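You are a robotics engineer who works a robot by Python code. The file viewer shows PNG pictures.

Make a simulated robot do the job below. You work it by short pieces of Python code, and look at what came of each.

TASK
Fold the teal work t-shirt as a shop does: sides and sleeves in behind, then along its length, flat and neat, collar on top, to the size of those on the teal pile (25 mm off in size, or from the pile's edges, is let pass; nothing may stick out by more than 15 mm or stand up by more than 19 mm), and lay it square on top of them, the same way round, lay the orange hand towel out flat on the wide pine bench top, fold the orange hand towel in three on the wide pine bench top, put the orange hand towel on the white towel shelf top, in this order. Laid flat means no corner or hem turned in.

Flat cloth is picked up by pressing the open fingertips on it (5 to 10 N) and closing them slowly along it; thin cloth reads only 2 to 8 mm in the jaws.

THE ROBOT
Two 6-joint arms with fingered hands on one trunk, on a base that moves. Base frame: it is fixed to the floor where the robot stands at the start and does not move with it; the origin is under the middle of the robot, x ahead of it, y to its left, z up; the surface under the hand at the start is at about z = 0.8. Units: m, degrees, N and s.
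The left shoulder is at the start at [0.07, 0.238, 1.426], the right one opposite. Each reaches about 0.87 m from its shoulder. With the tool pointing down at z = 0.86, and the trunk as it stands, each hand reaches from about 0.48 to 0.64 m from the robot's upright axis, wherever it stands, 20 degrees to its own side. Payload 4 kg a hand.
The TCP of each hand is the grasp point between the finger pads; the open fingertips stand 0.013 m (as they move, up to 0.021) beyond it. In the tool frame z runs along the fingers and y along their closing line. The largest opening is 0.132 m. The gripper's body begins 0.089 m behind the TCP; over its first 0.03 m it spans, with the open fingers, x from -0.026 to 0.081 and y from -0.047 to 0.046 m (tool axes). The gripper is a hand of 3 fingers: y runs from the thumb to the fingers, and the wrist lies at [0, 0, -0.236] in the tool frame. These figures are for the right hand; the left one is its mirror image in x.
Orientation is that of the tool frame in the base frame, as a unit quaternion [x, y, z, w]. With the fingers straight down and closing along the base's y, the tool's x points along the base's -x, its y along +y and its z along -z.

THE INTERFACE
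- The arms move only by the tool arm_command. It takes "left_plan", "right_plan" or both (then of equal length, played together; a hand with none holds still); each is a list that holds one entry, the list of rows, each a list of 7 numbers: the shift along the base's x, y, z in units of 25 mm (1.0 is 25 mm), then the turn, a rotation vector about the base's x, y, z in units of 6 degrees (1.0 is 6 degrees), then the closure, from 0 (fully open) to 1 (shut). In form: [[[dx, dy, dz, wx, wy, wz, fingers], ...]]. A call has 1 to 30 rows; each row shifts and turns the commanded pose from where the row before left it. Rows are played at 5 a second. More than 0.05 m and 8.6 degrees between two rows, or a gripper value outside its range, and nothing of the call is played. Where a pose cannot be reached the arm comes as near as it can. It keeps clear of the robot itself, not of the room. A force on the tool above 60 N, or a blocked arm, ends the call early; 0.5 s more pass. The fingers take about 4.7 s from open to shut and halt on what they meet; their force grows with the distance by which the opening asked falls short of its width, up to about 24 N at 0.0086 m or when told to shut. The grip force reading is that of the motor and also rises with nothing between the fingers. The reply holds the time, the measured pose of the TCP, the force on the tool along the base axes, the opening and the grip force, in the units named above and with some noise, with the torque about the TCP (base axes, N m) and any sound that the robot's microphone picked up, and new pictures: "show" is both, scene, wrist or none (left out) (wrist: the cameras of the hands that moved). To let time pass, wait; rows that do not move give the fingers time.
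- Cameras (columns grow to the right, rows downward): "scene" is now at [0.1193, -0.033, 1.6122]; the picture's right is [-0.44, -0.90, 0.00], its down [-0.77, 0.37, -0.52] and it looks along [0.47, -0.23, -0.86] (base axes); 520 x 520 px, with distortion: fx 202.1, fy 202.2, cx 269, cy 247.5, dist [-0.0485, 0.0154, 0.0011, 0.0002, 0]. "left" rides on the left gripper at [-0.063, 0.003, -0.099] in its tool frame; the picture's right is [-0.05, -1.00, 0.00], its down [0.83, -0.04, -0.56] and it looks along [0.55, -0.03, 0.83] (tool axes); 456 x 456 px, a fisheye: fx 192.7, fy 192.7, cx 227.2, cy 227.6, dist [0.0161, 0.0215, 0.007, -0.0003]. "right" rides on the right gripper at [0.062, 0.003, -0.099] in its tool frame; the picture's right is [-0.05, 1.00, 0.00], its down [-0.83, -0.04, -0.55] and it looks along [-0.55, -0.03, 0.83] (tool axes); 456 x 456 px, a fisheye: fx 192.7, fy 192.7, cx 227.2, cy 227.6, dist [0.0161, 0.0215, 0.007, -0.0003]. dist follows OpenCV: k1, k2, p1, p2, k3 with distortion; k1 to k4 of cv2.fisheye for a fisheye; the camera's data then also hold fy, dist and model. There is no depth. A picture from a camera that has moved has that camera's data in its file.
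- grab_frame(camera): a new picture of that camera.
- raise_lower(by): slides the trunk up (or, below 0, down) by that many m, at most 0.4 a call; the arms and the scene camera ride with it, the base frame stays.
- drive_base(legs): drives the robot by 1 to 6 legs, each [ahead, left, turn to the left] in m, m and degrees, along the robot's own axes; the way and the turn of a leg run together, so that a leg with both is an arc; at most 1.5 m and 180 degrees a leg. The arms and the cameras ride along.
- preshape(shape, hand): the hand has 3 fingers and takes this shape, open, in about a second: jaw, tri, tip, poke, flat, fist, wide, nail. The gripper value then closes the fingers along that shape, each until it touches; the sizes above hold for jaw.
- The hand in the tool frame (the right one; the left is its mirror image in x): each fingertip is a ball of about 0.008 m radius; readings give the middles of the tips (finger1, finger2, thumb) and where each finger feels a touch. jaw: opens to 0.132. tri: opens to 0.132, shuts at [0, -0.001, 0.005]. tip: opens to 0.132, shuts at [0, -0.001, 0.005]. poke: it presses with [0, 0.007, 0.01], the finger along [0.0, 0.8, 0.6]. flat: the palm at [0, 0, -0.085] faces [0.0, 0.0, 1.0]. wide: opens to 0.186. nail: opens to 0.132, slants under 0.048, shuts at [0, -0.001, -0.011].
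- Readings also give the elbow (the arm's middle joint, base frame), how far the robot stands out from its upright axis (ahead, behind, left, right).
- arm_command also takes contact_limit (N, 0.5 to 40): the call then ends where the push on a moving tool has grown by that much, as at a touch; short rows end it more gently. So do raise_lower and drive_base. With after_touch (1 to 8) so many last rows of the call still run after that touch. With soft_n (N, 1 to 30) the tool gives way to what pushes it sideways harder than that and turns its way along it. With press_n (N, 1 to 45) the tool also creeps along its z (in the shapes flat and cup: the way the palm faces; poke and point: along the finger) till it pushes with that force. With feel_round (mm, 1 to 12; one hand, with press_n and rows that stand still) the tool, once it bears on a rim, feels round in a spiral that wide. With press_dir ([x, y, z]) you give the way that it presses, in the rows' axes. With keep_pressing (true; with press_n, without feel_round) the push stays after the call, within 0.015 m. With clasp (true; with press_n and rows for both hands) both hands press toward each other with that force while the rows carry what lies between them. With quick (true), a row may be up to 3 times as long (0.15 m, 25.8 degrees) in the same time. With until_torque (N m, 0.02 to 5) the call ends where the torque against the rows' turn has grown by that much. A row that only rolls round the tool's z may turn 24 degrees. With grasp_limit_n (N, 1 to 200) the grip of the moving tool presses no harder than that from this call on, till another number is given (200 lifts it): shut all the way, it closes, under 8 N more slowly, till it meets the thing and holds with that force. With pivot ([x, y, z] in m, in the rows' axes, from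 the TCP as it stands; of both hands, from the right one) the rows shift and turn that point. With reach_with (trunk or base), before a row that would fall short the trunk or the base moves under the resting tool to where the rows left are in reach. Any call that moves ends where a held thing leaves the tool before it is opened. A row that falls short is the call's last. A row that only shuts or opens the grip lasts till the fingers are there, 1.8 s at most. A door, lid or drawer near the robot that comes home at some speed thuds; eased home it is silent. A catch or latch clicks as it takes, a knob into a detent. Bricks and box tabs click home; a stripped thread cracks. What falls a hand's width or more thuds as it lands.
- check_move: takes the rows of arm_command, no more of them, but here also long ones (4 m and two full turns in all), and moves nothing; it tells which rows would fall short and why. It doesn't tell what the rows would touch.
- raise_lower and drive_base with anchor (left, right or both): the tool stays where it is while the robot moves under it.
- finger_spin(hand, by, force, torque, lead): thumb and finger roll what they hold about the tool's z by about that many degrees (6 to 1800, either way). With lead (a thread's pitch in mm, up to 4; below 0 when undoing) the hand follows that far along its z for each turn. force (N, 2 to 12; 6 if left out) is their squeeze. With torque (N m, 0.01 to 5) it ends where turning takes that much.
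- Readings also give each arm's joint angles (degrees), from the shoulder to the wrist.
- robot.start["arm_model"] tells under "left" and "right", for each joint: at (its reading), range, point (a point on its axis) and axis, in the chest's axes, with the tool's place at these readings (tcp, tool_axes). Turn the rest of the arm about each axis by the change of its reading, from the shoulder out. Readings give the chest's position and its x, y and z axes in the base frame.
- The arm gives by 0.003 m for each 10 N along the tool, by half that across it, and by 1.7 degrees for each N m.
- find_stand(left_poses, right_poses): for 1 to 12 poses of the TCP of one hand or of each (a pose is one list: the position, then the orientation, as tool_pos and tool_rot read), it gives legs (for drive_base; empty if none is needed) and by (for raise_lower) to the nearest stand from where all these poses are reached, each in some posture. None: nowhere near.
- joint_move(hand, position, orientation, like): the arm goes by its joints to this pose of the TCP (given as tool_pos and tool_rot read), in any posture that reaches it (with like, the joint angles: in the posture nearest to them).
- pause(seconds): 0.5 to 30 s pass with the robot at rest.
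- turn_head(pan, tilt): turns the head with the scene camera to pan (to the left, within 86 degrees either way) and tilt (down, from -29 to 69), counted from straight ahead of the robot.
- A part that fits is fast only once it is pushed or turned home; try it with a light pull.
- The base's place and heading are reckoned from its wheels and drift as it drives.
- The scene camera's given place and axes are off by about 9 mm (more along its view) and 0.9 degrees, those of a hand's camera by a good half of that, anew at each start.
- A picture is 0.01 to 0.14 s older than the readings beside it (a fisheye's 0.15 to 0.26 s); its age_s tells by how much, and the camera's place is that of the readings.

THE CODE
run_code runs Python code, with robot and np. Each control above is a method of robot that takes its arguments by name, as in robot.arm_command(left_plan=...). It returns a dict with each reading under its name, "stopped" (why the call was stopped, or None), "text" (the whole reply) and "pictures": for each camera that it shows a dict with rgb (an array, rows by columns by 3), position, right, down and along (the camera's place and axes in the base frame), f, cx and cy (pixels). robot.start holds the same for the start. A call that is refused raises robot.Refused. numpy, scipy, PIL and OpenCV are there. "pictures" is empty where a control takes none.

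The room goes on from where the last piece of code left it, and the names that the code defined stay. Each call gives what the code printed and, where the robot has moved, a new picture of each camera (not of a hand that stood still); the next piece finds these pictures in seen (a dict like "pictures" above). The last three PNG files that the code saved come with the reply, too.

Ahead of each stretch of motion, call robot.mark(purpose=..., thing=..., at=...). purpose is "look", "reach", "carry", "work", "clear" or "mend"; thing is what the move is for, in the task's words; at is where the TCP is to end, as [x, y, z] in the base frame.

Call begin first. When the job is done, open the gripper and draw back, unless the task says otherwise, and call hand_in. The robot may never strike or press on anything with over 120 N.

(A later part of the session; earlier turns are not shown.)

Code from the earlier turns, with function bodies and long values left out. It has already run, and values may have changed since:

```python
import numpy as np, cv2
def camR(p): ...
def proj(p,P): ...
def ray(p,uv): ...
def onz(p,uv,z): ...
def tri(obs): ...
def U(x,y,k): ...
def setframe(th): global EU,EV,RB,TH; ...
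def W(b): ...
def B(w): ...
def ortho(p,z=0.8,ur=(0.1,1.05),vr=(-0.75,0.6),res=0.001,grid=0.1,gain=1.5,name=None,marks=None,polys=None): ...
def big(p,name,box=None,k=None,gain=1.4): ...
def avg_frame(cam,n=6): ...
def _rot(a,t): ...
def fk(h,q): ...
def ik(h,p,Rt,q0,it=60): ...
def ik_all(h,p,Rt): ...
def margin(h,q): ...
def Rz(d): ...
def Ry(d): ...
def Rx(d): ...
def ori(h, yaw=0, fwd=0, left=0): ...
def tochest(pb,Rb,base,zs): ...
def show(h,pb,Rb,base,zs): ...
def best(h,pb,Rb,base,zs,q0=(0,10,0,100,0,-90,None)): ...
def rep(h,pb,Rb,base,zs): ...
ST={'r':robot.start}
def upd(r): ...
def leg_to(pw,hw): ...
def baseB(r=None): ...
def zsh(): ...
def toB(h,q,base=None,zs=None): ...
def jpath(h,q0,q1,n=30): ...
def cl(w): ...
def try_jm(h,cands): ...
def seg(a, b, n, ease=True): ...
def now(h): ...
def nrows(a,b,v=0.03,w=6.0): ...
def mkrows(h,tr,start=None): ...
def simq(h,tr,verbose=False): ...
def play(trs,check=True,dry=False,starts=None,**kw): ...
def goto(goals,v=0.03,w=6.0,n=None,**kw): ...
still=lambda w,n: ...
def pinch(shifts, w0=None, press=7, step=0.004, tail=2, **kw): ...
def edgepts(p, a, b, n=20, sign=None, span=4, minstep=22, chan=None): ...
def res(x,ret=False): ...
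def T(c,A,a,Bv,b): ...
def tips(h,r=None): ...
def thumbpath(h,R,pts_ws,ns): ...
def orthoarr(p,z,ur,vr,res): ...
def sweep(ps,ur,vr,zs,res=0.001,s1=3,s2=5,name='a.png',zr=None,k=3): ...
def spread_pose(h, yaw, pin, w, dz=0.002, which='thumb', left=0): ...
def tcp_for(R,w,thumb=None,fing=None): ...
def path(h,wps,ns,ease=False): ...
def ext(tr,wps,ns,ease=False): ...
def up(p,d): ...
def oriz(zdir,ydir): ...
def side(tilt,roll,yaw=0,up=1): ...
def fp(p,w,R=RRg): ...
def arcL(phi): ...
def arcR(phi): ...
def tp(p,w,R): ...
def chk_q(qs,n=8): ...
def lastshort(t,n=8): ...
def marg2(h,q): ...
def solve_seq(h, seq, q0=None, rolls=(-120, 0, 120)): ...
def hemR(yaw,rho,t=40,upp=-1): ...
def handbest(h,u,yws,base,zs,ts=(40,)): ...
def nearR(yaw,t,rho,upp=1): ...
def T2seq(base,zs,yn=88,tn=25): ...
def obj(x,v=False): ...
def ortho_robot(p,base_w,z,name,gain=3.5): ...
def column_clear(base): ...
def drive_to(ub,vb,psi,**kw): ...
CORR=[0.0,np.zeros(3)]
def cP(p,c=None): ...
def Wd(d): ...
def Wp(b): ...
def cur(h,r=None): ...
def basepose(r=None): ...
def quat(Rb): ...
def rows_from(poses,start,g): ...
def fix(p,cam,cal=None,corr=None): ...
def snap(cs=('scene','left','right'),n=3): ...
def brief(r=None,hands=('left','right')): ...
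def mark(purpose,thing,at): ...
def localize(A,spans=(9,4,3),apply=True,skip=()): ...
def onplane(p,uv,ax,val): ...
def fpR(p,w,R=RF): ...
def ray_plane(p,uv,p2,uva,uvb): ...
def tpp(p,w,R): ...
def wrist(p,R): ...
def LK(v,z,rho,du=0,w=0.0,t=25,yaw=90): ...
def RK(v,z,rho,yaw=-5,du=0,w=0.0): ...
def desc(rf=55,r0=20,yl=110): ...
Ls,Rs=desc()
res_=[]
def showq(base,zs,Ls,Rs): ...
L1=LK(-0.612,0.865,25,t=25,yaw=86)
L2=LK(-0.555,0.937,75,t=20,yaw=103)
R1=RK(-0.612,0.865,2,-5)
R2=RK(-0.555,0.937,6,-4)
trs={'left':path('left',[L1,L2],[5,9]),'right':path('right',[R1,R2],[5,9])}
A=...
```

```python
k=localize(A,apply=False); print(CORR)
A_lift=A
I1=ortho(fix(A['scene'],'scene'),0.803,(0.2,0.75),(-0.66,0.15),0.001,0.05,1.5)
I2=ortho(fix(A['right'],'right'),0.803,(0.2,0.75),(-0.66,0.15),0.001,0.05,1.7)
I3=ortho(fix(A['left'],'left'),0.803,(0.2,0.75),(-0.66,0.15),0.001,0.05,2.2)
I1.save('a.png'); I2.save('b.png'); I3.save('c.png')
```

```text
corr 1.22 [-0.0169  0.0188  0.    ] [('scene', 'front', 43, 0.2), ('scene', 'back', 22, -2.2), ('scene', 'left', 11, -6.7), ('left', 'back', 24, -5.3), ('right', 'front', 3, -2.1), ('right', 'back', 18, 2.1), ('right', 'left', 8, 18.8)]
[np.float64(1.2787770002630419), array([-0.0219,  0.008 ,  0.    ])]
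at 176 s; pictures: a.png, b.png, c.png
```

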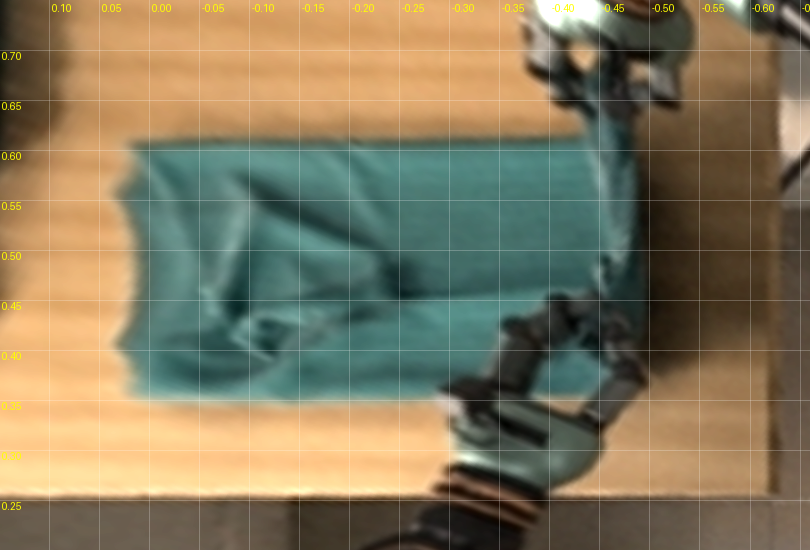

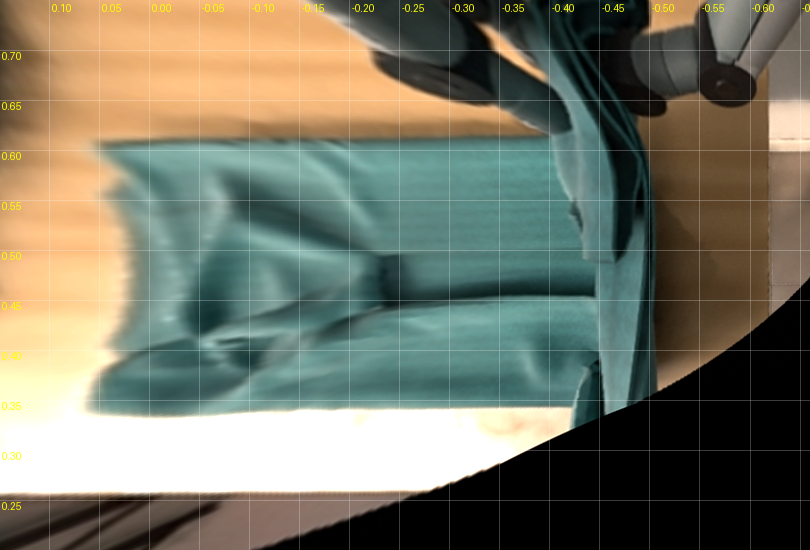

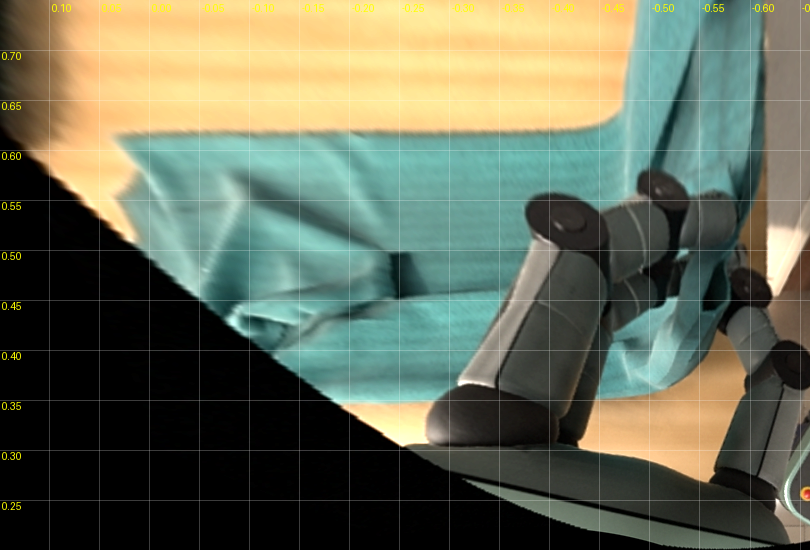

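```python
b=baseB()
mark('work','teal work t-shirt',cur('right')[0]+[0,0.40,0])
r=drive_to(b[0]-0.003,b[1]+0.40,b[2]); brief()
A=snap(); k=localize(A,apply=False); print(CORR)
big(A['scene'],'a.png',box=(150,110,390,300),k=4); big(A['left'],'b.png',k=2,gain=1.8); big(A['right'],'c.png',k=2)
```

```text
leg [0.341 0.209 0.   ]
None [ 0.136 -0.684 58.479]
t 179.6 stopped None base [ 0.136 -0.684 58.479] chest z 1.2831
  left B [ 0.3877 -0.1533  0.9371] F [-1.8  0.1 -0.7] w 0.0 gf 23.9 q [18.0, 4.3, 0.0, 83.2, 70.5, -78.1, 1.6]
  right B [ 0.5654 -0.1499  0.937 ] F [ 1.  -0.6 -0.4] w 0.0 gf 24.1 q [26.4, -7.7, 0.0, 86.7, 16.3, -75.8, -31.9]
corr 1.48 [-0.0245  0.0096  0.    ] [('scene', 'front', 41, -0.1), ('scene', 'back', 13, 1.0), ('scene', 'left', 12, -5.5), ('scene', 'right', 3, 1.8), ('left', 'front', 7, -0.4), ('left', 'back', 13, -1.1), ('right', 'back', 13, 4.5), ('right', 'left', 5, 8.5)]
[np.float64(1.2787770002630419), array([-0.0219,  0.008 ,  0.    ])]
at 180 s; pictures: scene, right, left, a.png, b.png, c.png
```

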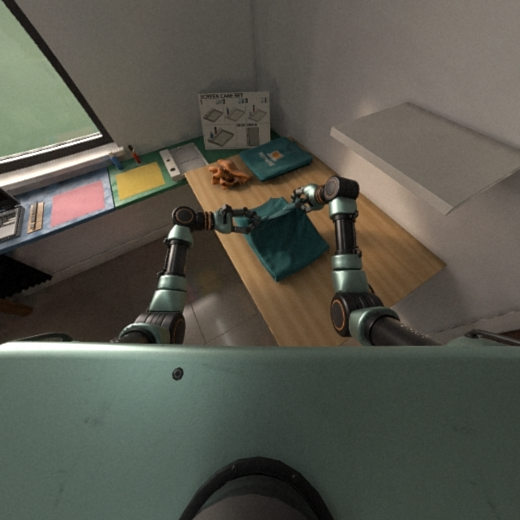

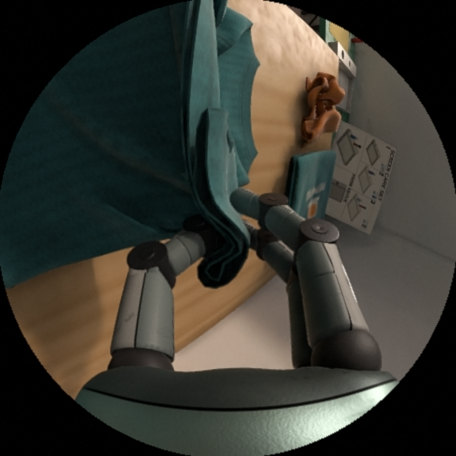

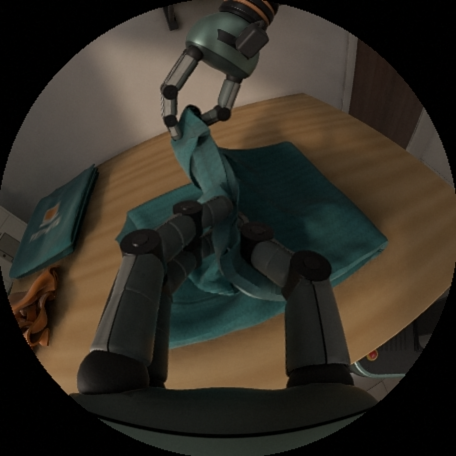

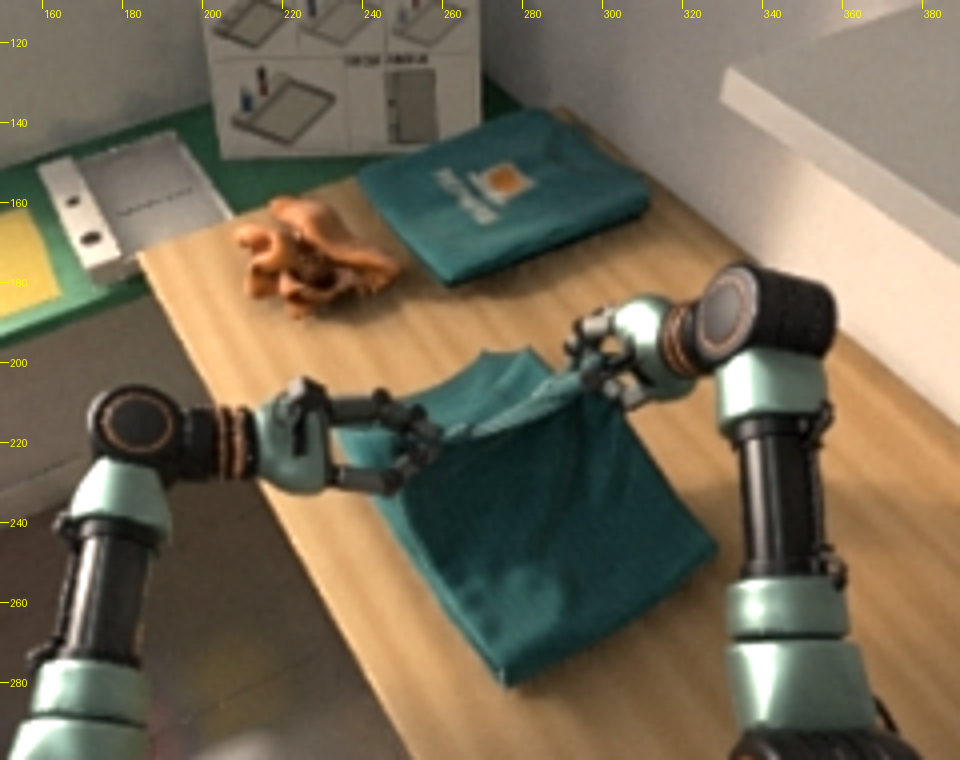

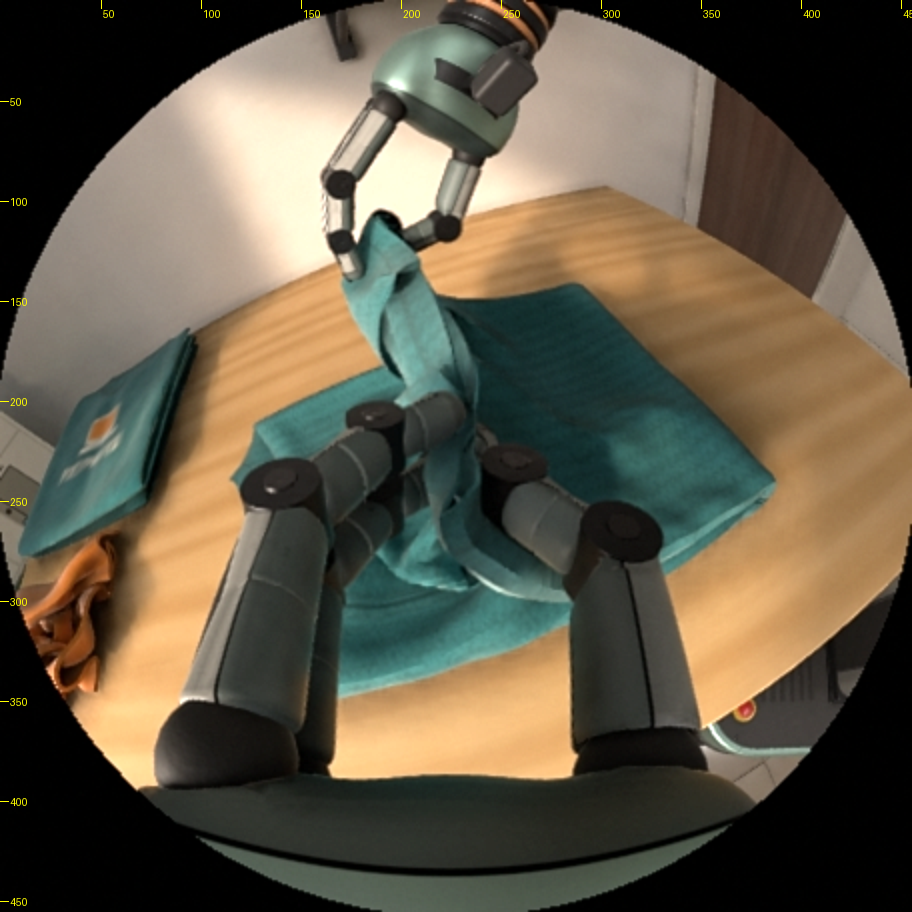

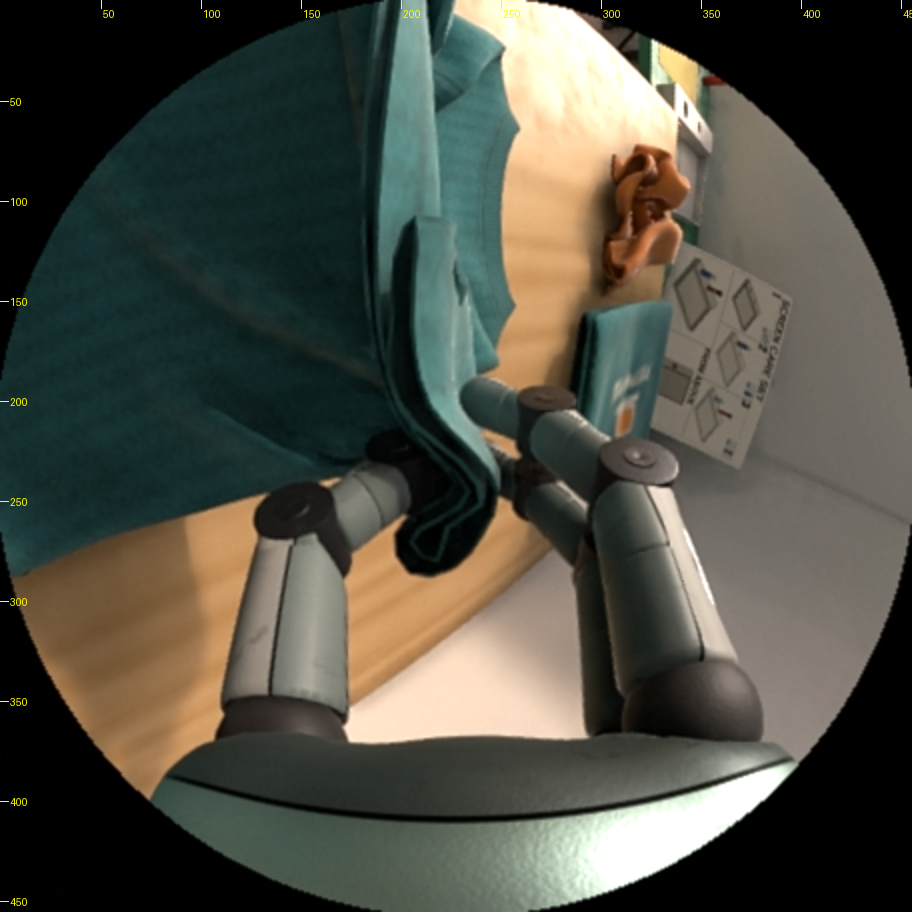

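```python
k=localize(A,apply=True,skip=(('scene','left'),('right','left')))
A_ride=A; brief()
ortho(fix(A['scene'],'scene'),0.805,(0.22,0.97),(-0.65,0.5),0.001,0.05,1.5,'a.png')
ortho(fix(A['right'],'right'),0.803,(0.28,0.70),(-0.40,0.1),0.0005,0.05,1.7,'b.png')
ortho(fix(A['left'],'left'),0.805,(0.28,0.70),(-0.40,0.1),0.0005,0.05,2.2,'c.png');
```

```text
corr 1.51 [-0.0249  0.0086  0.    ] [('scene', 'front', 40, -0.2), ('scene', 'back', 12, 0.1), ('left', 'front', 7, -0.3), ('left', 'back', 13, -1.0), ('right', 'back', 13, 5.1)]
t 179.6 stopped None base [ 0.136 -0.684 58.713] chest z 1.2831
  left B [ 0.3853 -0.1522  0.9371] F [-1.8  0.1 -0.7] w 0.0 gf 23.9 q [18.0, 4.3, 0.0, 83.2, 70.5, -78.1, 1.6]
  right B [ 0.563  -0.1482  0.937 ] F [ 1.  -0.6 -0.4] w 0.0 gf 24.1 q [26.4, -7.7, 0.0, 86.7, 16.3, -75.8, -31.9]
at 180 s; pictures: a.png, b.png, c.png
```

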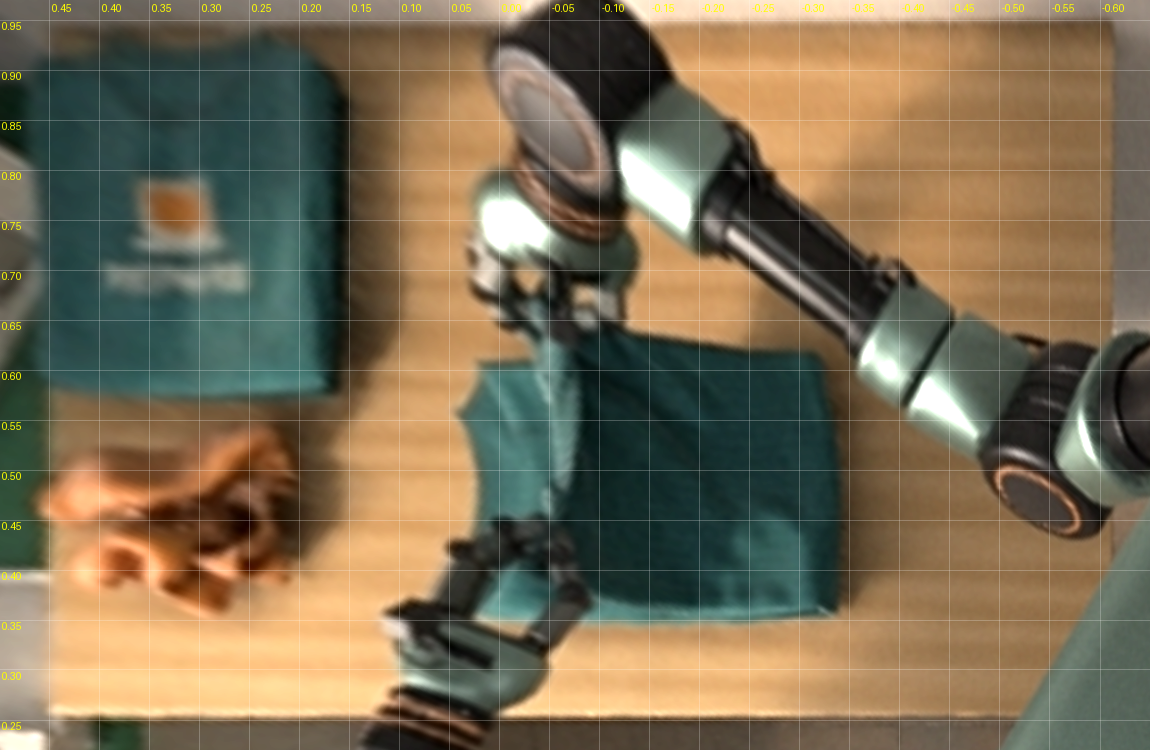

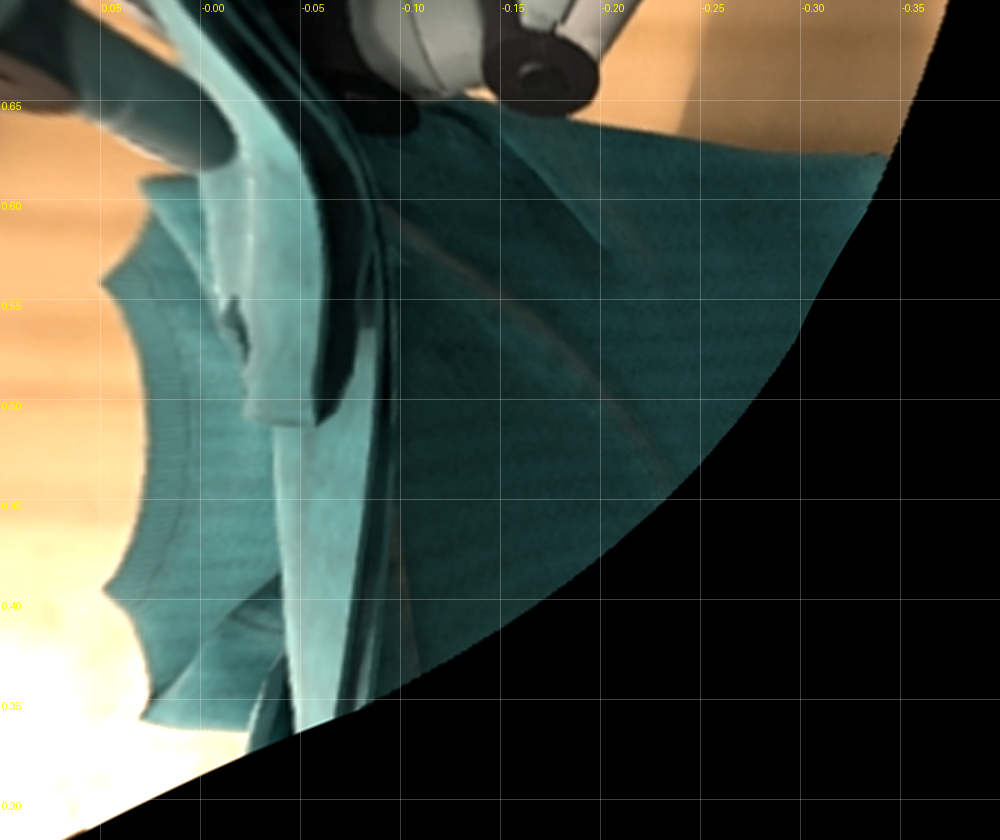

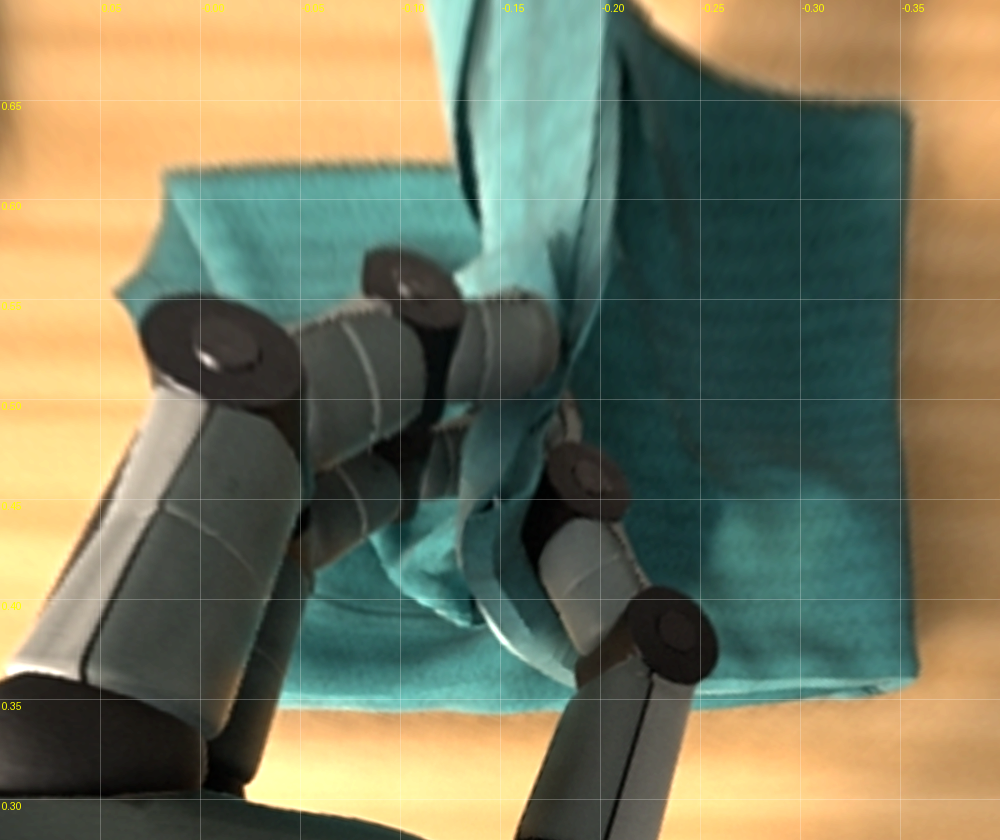

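```python
qL=ST['r']['left_joint angles']; qR=ST['r']['right_joint angles']; b0=baseB()
L0=LK(-0.125,0.925,100,-0.005,t=20,yaw=110); R0=RK(-0.125,0.925,12,-3,-0.005)
print(solve_seq('left',[L0[:2]+(b0,zsh())],q0=qL),solve_seq('right',[R0[:2]+(b0,zsh())],q0=qR),wrist(*R0[:2]))
Ls=[now('left'),L0,LK(-0.06,0.875,135,-0.007,t=22,yaw=106),LK(-0.010,0.828,160,-0.008,yaw=98),LK(0.035,0.828,160,-0.008,yaw=98)]
Rs=[now('right'),R0,RK(-0.06,0.875,32,-3,-0.007),RK(-0.010,0.828,52,-3,-0.008),RK(0.035,0.828,42,-3,-0.008)]
for base in ((0.15,-0.53,60),(0.15,-0.51,60),(0.15,-0.495,60),(0.16,-0.51,57)): showq(base,1.283,Ls,Rs)
```

```text
(np.float64(31.693713241088147), [array([ 27.5718,   6.8563,   0.    ,  65.8669,  75.4171, -83.3063,  16.3782])]) (np.float64(6.260886574067438), [array([ 34.1922, -10.7515,   0.    ,  73.7944,  10.2955, -75.5491, -30.1508])]) [ 0.5695 -0.2701  1.1109]
(0.15, -0.53, 60) 1.283 [0.045 1.019]
   left [ 0.385 -0.152  0.937] [ -6. -10.   0. 111.  57. -83.   4.] 0.0 -4
   left [ 0.383 -0.129  0.925] [  2.  -4.   0. 101.  64. -86.  25.] 0.0 13
   left [ 0.381 -0.064  0.875] [  9.   1.   0.  85.  68. -79.  54.] 0.0 29
   left [ 0.38  -0.014  0.828] [ 13.   3.   0.  74.  67. -69.  76.] 0.0 33
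   left [0.38  0.031 0.828] [ 21.   5.   0.  62.  70. -69.  72.] 0.0 44
   right [ 0.563 -0.148  0.937] [  3.   6.   0. 118.  28. -83. -26.] 0.0 26
   right [ 0.56  -0.125  0.925] [  9.  -1.   0. 112.  19. -89. -28.] 0.0 23
   right [ 0.558 -0.06   0.875] [ 29. -11.   0.  81.   1. -95. -28.] 0.0 3
   right [ 0.557 -0.01   0.828] [ 69. -12.   0.   2.  -3. -73. -19.] 0.013 -12
   right [0.557 0.035 0.828] [ 69. -12.   0.   2.   0. -64. -20.] 0.02 -12
(0.15, -0.51, 60) 1.283 [0.045 0.999]
   left [ 0.385 -0.152  0.937] [ -9. -13.   0. 113.  54. -84.   2.] 0.0 -14
   left [ 0.383 -0.129  0.925] [ -1.  -6.   0. 104.  62. -87.  25.] 0.0 6
   left [ 0.381 -0.064  0.875] [  6.  -0.   0.  89.  66. -79.  55.] 0.0 24
   left [ 0.38  -0.014  0.828] [  9.   1.   0.  78.  65. -69.  77.] 0.0 29
   left [0.38  0.031 0.828] [ 17.   4.   0.  67.  69. -69.  74.] 0.0 39
   right [ 0.563 -0.148  0.937] [  0.  10.   0. 121.  31. -82. -23.] 0.0 23
   right [ 0.56  -0.125  0.925] [  6.   2.   0. 116.  22. -89. -26.] 0.0 26
   right [ 0.558 -0.06   0.875] [ 25. -10.   0.  86.   1. -97. -29.] 0.0 3
   right [ 0.557 -0.01   0.828] [ 57. -12.   0.  25.  -5. -85. -21.] 0.0 11
   right [0.557 0.035 0.828] [ 61. -12.   0.  15.  -1. -71. -22.] 0.0 1
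(0.15, -0.495, 60) 1.283 [0.045 0.984]
   left [ 0.385 -0.152  0.937] [-11. -16.   0. 115.  52. -85.   1.] 0.0 -22
   left [ 0.383 -0.129  0.925] [ -3.  -8.   0. 106.  60. -87.  25.] 0.0 0
   left [ 0.381 -0.064  0.875] [  4.  -2.   0.  91.  65. -79.  55.] 0.0 21
   left [ 0.38  -0.014  0.828] [  7.   0.   0.  81.  64. -69.  78.] 0.0 26
   left [0.38  0.031 0.828] [ 15.   3.   0.  71.  68. -69.  75.] 0.0 35
   right [ 0.563 -0.148  0.937] [ -2.  13.   0. 124.  33. -80. -22.] 0.0 20
   right [ 0.56  -0.125  0.925] [  4.   4.   0. 118.  23. -89. -25.] 0.0 26
   right [ 0.558 -0.06   0.875] [ 23.  -9.   0.  90.   2. -98. -29.] 0.0 3
   right [ 0.557 -0.01   0.828] [ 49. -12.   0.  38.  -6. -91. -22.] 0.0 13
   right [0.557 0.035 0.828] [ 51. -12.   0.  35.  -3. -80. -23.] 0.0 15
(0.16, -0.51, 57) 1.283 [0.041 0.993]
   left [ 0.385 -0.152  0.937] [-11.  -7.   0. 117.  59. -80.   5.] 0.0 6
   left [ 0.383 -0.129  0.925] [ -4.  -0.   0. 107.  67. -83.  27.] 0.0 25
   left [ 0.381 -0.064  0.875] [  3.   5.   0.  92.  71. -76.  56.] 0.0 39
   left [ 0.38  -0.014  0.828] [  6.   6.   0.  82.  70. -67.  79.] 0.0 44
   left [0.38  0.031 0.828] [ 13.   9.   0.  72.  73. -68.  76.] 0.0 47
   right [ 0.563 -0.148  0.937] [  2.   1.   0. 120.  25. -85. -30.] 0.0 24
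   right [ 0.56  -0.125  0.925] [  8.  -6.   0. 114.  16. -90. -32.] 0.0 6
   right [ 0.558 -0.06   0.875] [ 26. -15.   0.  83.  -3. -95. -31.] 0.0 -12
   right [ 0.557 -0.01   0.828] [ 64. -16.   0.  11.  -5. -77. -19.] 0.004 -3
   right [0.557 0.035 0.828] [ 67. -16.   0.   5.  -2. -65. -20.] 0.008 -9
at 180 s; pictures: none, as the robot has not moved
```

```python
R0=RK(-0.125,0.922,11,-5,-0.005); L0=LK(-0.125,0.922,100,-0.005,t=20,yaw=110)
mark('work','teal work t-shirt',RK(-0.01,0.828,50)[0])
r=goto({'left':L0,'right':R0},n=5)
if r and not r['stopped']:
    r=drive_to(0.153,-0.503,59.5,anchor='both'); brief()
    A=snap(); k=localize(A,apply=False,skip=(('scene','left'),('right','left'))); print(CORR)
    ortho(fix(A['scene'],'scene'),0.805,(0.22,0.97),(-0.65,0.5),0.001,0.05,1.5,'a.png')
```

```text
left rows 5 ik err 0.0 margin 28 end q [ 28.   7.   0.  65.  75. -83.  16.]
right rows 5 ik err 0.0001 margin 13 end q [ 34. -10.   0.  73.  13. -75. -32.]
leg [0.164 0.078 0.787]
None [ 0.148 -0.498 60.013]
t 186.3 stopped None base [ 0.148 -0.498 60.013] chest z 1.2831
  left B [ 0.3824 -0.1295  0.9225] F [-2.   0.8 -0.5] w 0.0 gf 23.8 q [-3.1, -7.6, 0.0, 105.7, 61.2, -87.0, 24.3]
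  right B [ 0.5597 -0.1251  0.9223] F [ 1.  -0.2 -0.6] w 0.0 gf 23.7 q [4.1, 5.2, 0.0, 117.6, 26.4, -87.3, -26.7]
corr 1.58 [-0.0255  0.0079  0.    ] [('scene', 'front', 33, -0.2), ('scene', 'back', 15, 1.2), ('scene', 'right', 6, -0.0), ('left', 'front', 4, 0.1), ('left', 'back', 11, -4.0), ('right', 'back', 11, 2.5)]
[np.float64(1.5130083090805373), array([-0.0249,  0.0086,  0.    ])]
at 191 s; pictures: scene, right, left, a.png
```

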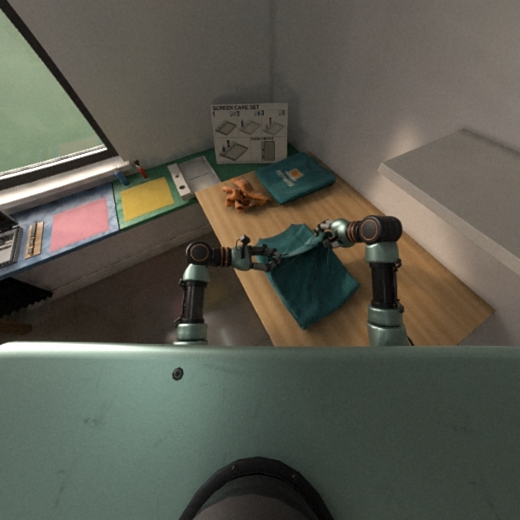

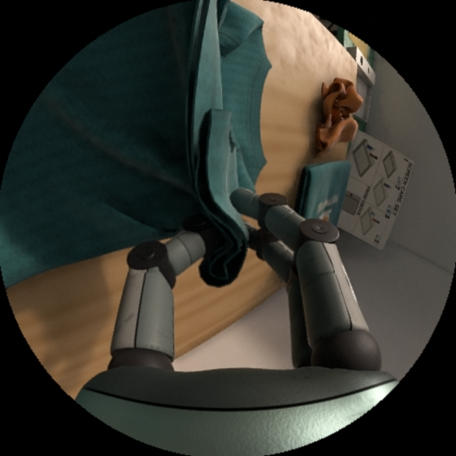

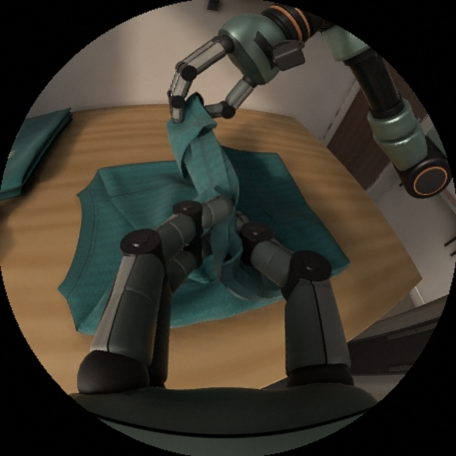

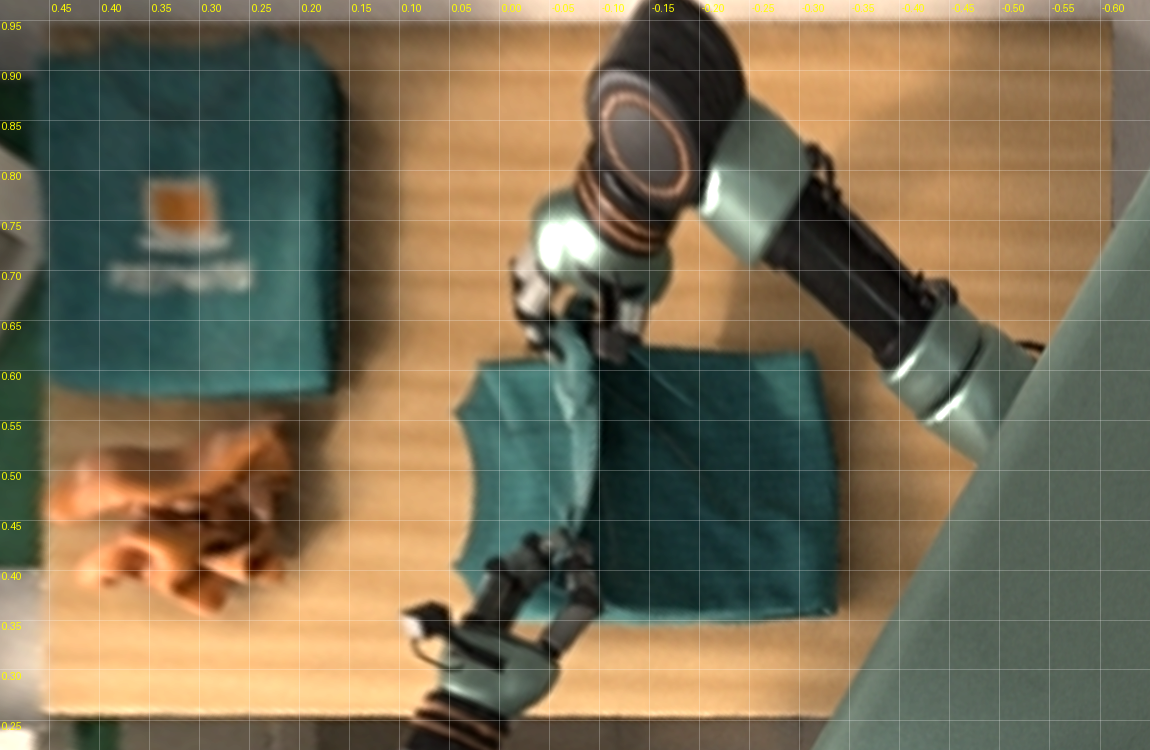

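```python
CORR[:]=k
L1=LK(-0.058,0.885,135,-0.007,t=23,yaw=106); L2=LK(-0.012,0.850,160,-0.008,t=28,yaw=98)
R1=RK(-0.058,0.880,33,-5,-0.007); R2=RK(-0.016,0.838,54,-4,-0.008)
trs={'left':path('left',[L1,L2],[6,6]),'right':path('right',[R1,R2],[6,6])}
if play(trs,dry=True):
    r=play(trs,check=False); brief()
    A=snap(); ortho(fix(A['scene'],'scene'),0.81,(0.28,0.70),(-0.40,0.1),0.0005,0.05,1.5,'a.png')
    big(A['left'],'b.png',k=2,gain=1.8); big(A['right'],'c.png',k=2)
```

```text
left rows 12 ik err 0.0 margin 16 end q [  7.  -1.   0.  86.  58. -73.  84.]
right rows 12 ik err 0.0001 margin 11 end q [ 52. -12.   0.  35.  -6. -93. -23.]
t 194.9 stopped None base [ 0.148 -0.499 60.078] chest z 1.2831
  left B [ 0.3793 -0.0158  0.8507] F [-2.  -0.1 -0.6] w 0.0 gf 23.8 q [6.7, -0.2, 0.0, 87.6, 58.9, -72.6, 84.5]
  right B [ 0.5565 -0.0157  0.8381] F [ 0.4 -0.5 -0.1] w 0.0 gf 24.3 q [50.8, -12.3, 0.0, 38.0, -6.5, -94.2, -22.8]
at 200 s; pictures: scene, right, left, a.png, b.png, c.png
```

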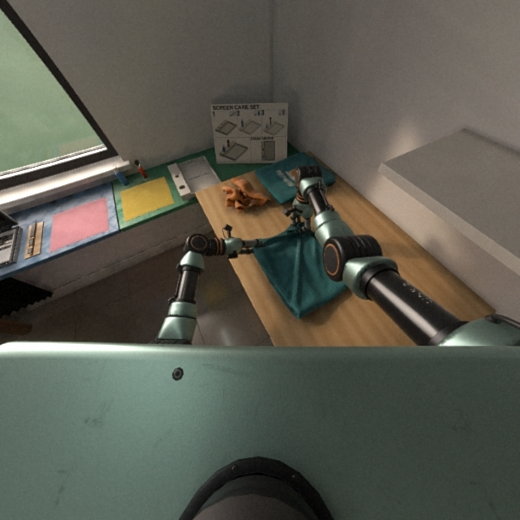

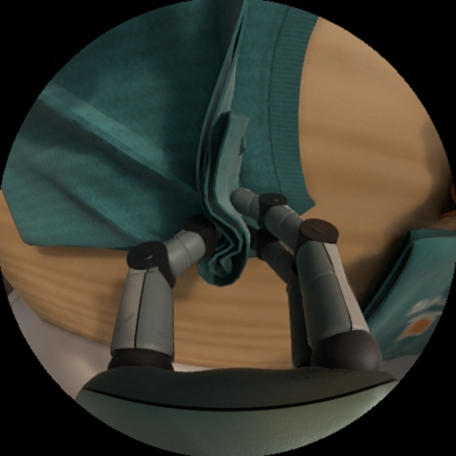

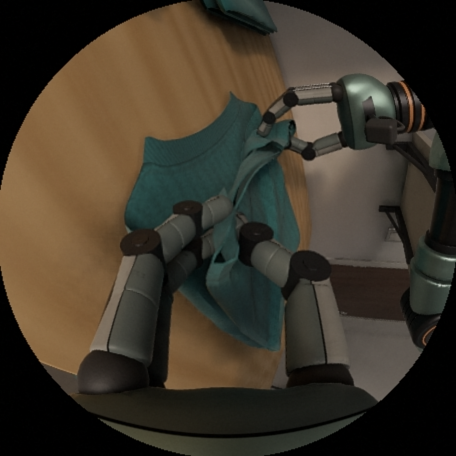

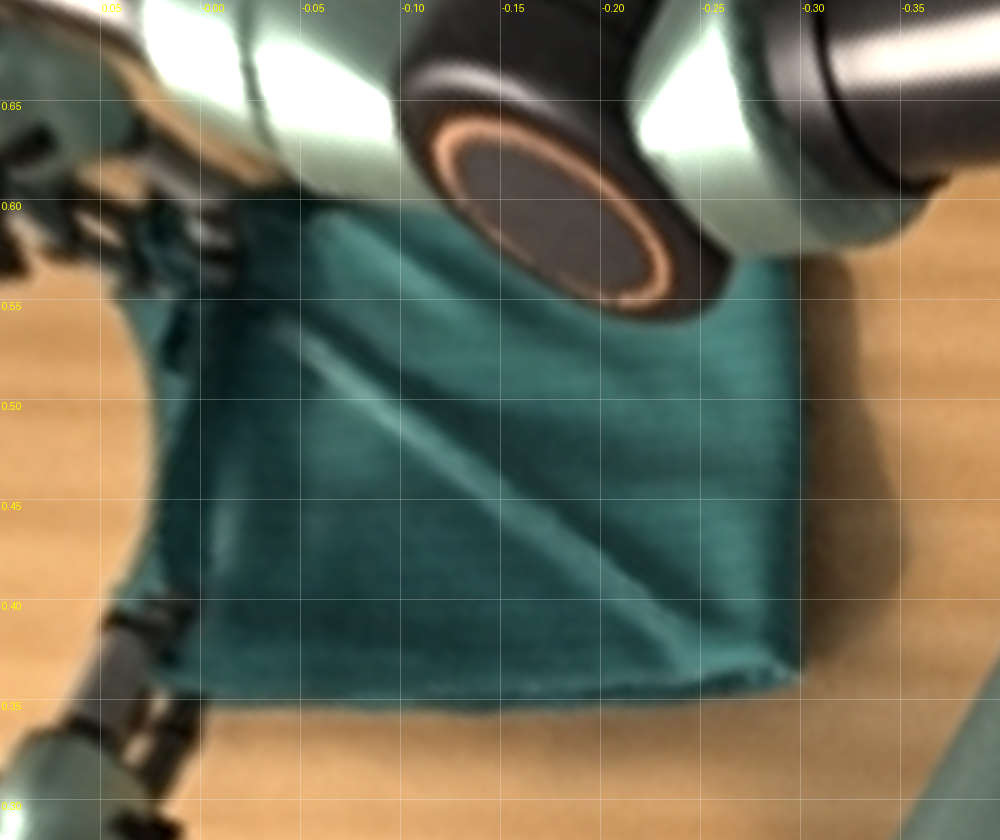

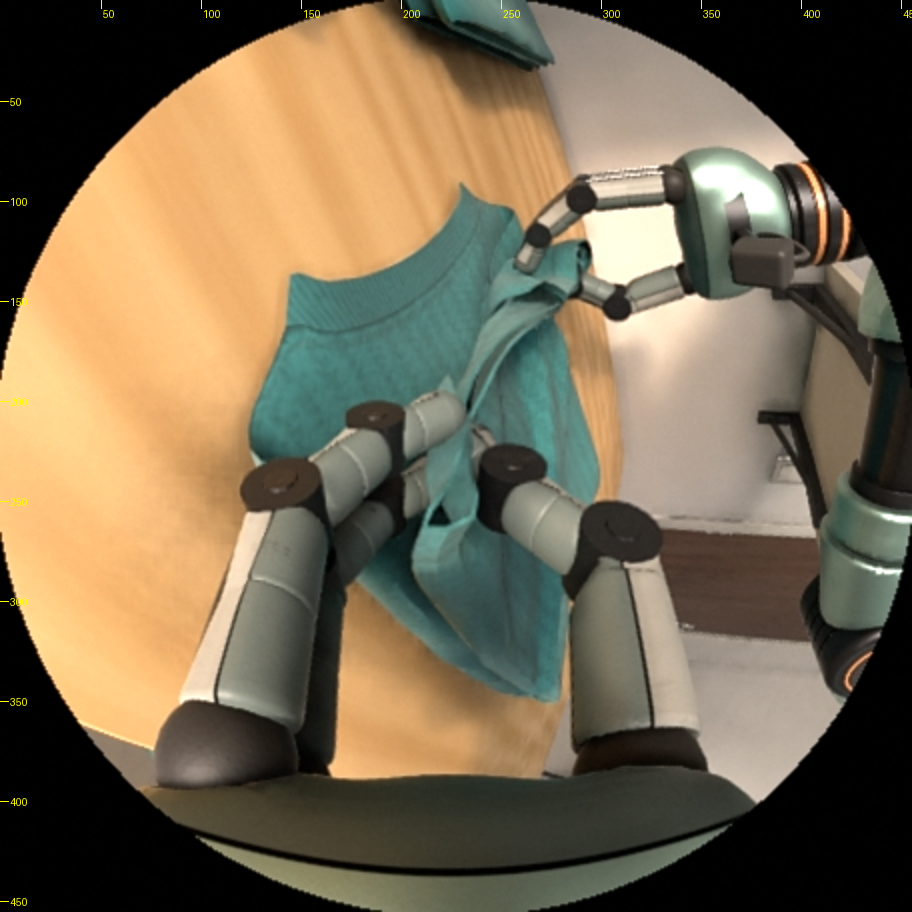

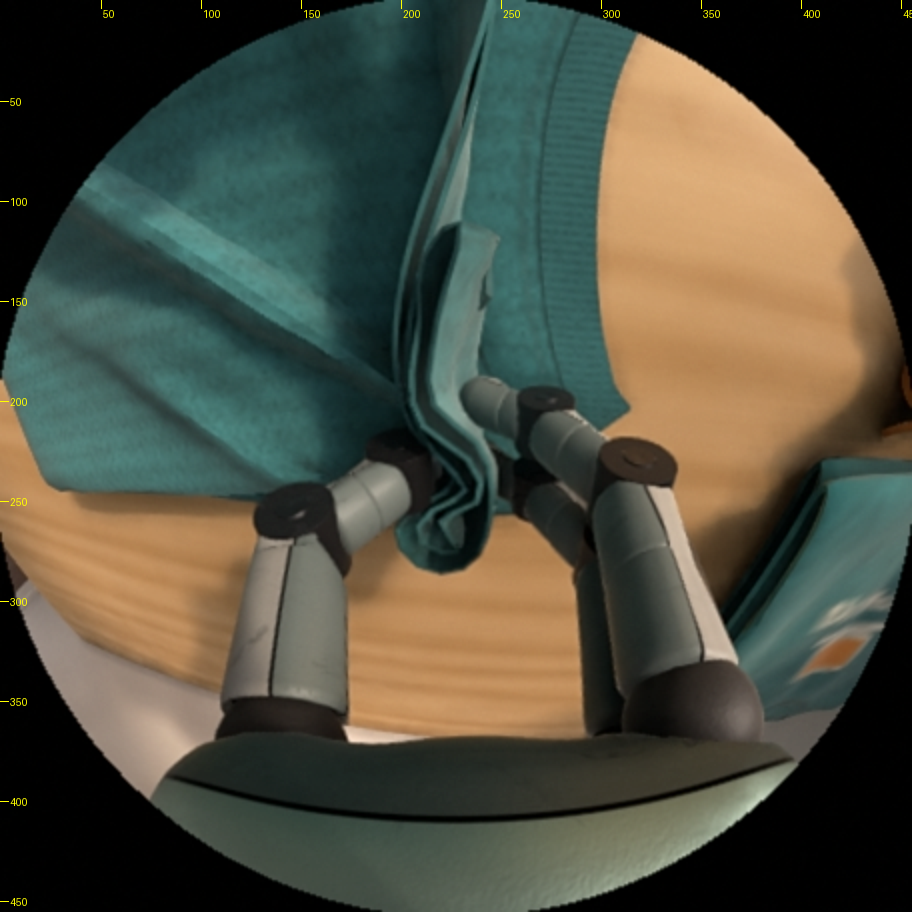

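```python
pr=fix(A['right'],'right'); pl=fix(A['left'],'left'); ps=fix(A['scene'],'scene')
print('collar far',B(onz(pr,[314,204],0.802)),B(onz(pl,[230,91],0.802)),T('right',A,[314,204],A,[314,204]) if 0 else '')
X,e=tri([(pr,[314,204]),(pl,[230,91])]); print(B(X),e)
print('collar near',B(onz(pl,[145,137],0.802)))
print('neck back',B(onz(pr,[298,110],0.802)))
print('fold far corner',B(onz(pr,[26,243],0.81)),B(onz(pr,[26,243],0.82)))
print('near shoulder',B(onz(pl,[126,222],0.803)))
print('fold near corner',B(onz(pl,[277,349],0.81)))
print(tips('left'),tips('right'))
A_lay=A
```

```text
collar far [[0.5599 0.052  0.802 ]] [[0.5584 0.0467 0.802 ]] 
[0.5582 0.0488 0.8035] [0.0024513198214064784, 0.0024513198214066233]
collar near [[0.4026 0.0456 0.802 ]]
neck back [[0.4888 0.0296 0.802 ]]
fold far corner [[ 0.6234 -0.3286  0.81  ]] [[ 0.6142 -0.3045  0.82  ]]
near shoulder [[0.3535 0.0104 0.803 ]]
fold near corner [[ 0.3863 -0.4614  0.81  ]]
[[ 0.3854 -0.0035  0.8486]
 [ 0.3792 -0.0257  0.8398]
 [ 0.3849 -0.0187  0.8534]] [[ 0.5435 -0.0104  0.8324]
 [ 0.5677 -0.009   0.8316]
 [ 0.5573 -0.0232  0.8336]]
at 200 s; pictures: none, as the robot has not moved
```

```python
pL,RL,_=now('left'); pR,RR,_=now('right')
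fL=tips('left')[:2].mean(0)+[0,0.004,-0.002]; thR=tips('right')[2]+[0,-0.007,-0.001]
mark('clear','teal work t-shirt',pL+[-0.07,0.02,0.02])
def fpose(p,w,R): return (tcp_for(R,max(w,0.002),fing=p),R,w)
trL=path('left',[up(now('left'),[0,0.004,-0.002])],[2]); trR=path('right',[up(now('right'),[0,-0.007,-0.001])],[2])
for w in (0.006,0.012,0.018,0.024,0.03):
    trL.append(fpose(fL,w,RL)); trR.append(tpp(thR,w,RR))
trL=ext(trL,[fpose(fL+[-0.05,0.012,0.002],0.03,RL),fpose(fL+[-0.075,0.015,0.02],0.03,RL)],[5,3])
trR=ext(trR,[tpp(thR+[0,-0.002,0.004],0.05,RR),tpp(thR+[0,-0.004,0.02],0.06,RR)],[5,3])
r=play({'left':trL,'right':trR}); brief()
A=snap(); ortho(fix(A['scene'],'scene'),0.81,(0.28,0.70),(-0.40,0.1),0.0005,0.05,1.5,'a.png')
big(A['left'],'b.png',k=2,gain=1.8); big(A['right'],'c.png',k=2)
```

```text
left rows 15 ik err 0.0001 margin 21 end q [  3.  11.   0.  96.  69. -74.  90.]
right rows 15 ik err 0.0011 margin 4 end q [ 69. -12.   0.   6.  -3. -80. -20.]
t 204.8 stopped None base [ 0.148 -0.499 60.078] chest z 1.2831
  left B [ 0.3117 -0.0046  0.8831] F [-2.1 -0.1 -0.6] w 0.0304 gf 0.0 q [2.8, 11.6, 0.0, 97.0, 69.3, -74.6, 89.8]
  right B [0.5547 0.0042 0.8542] F [ 0.5 -0.3 -0.2] w 0.0602 gf 0.1 q [58.3, -12.8, 0.0, 26.8, -5.3, -90.5, -21.1]
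at 205 s; pictures: scene, right, left, a.png, b.png, c.png
```

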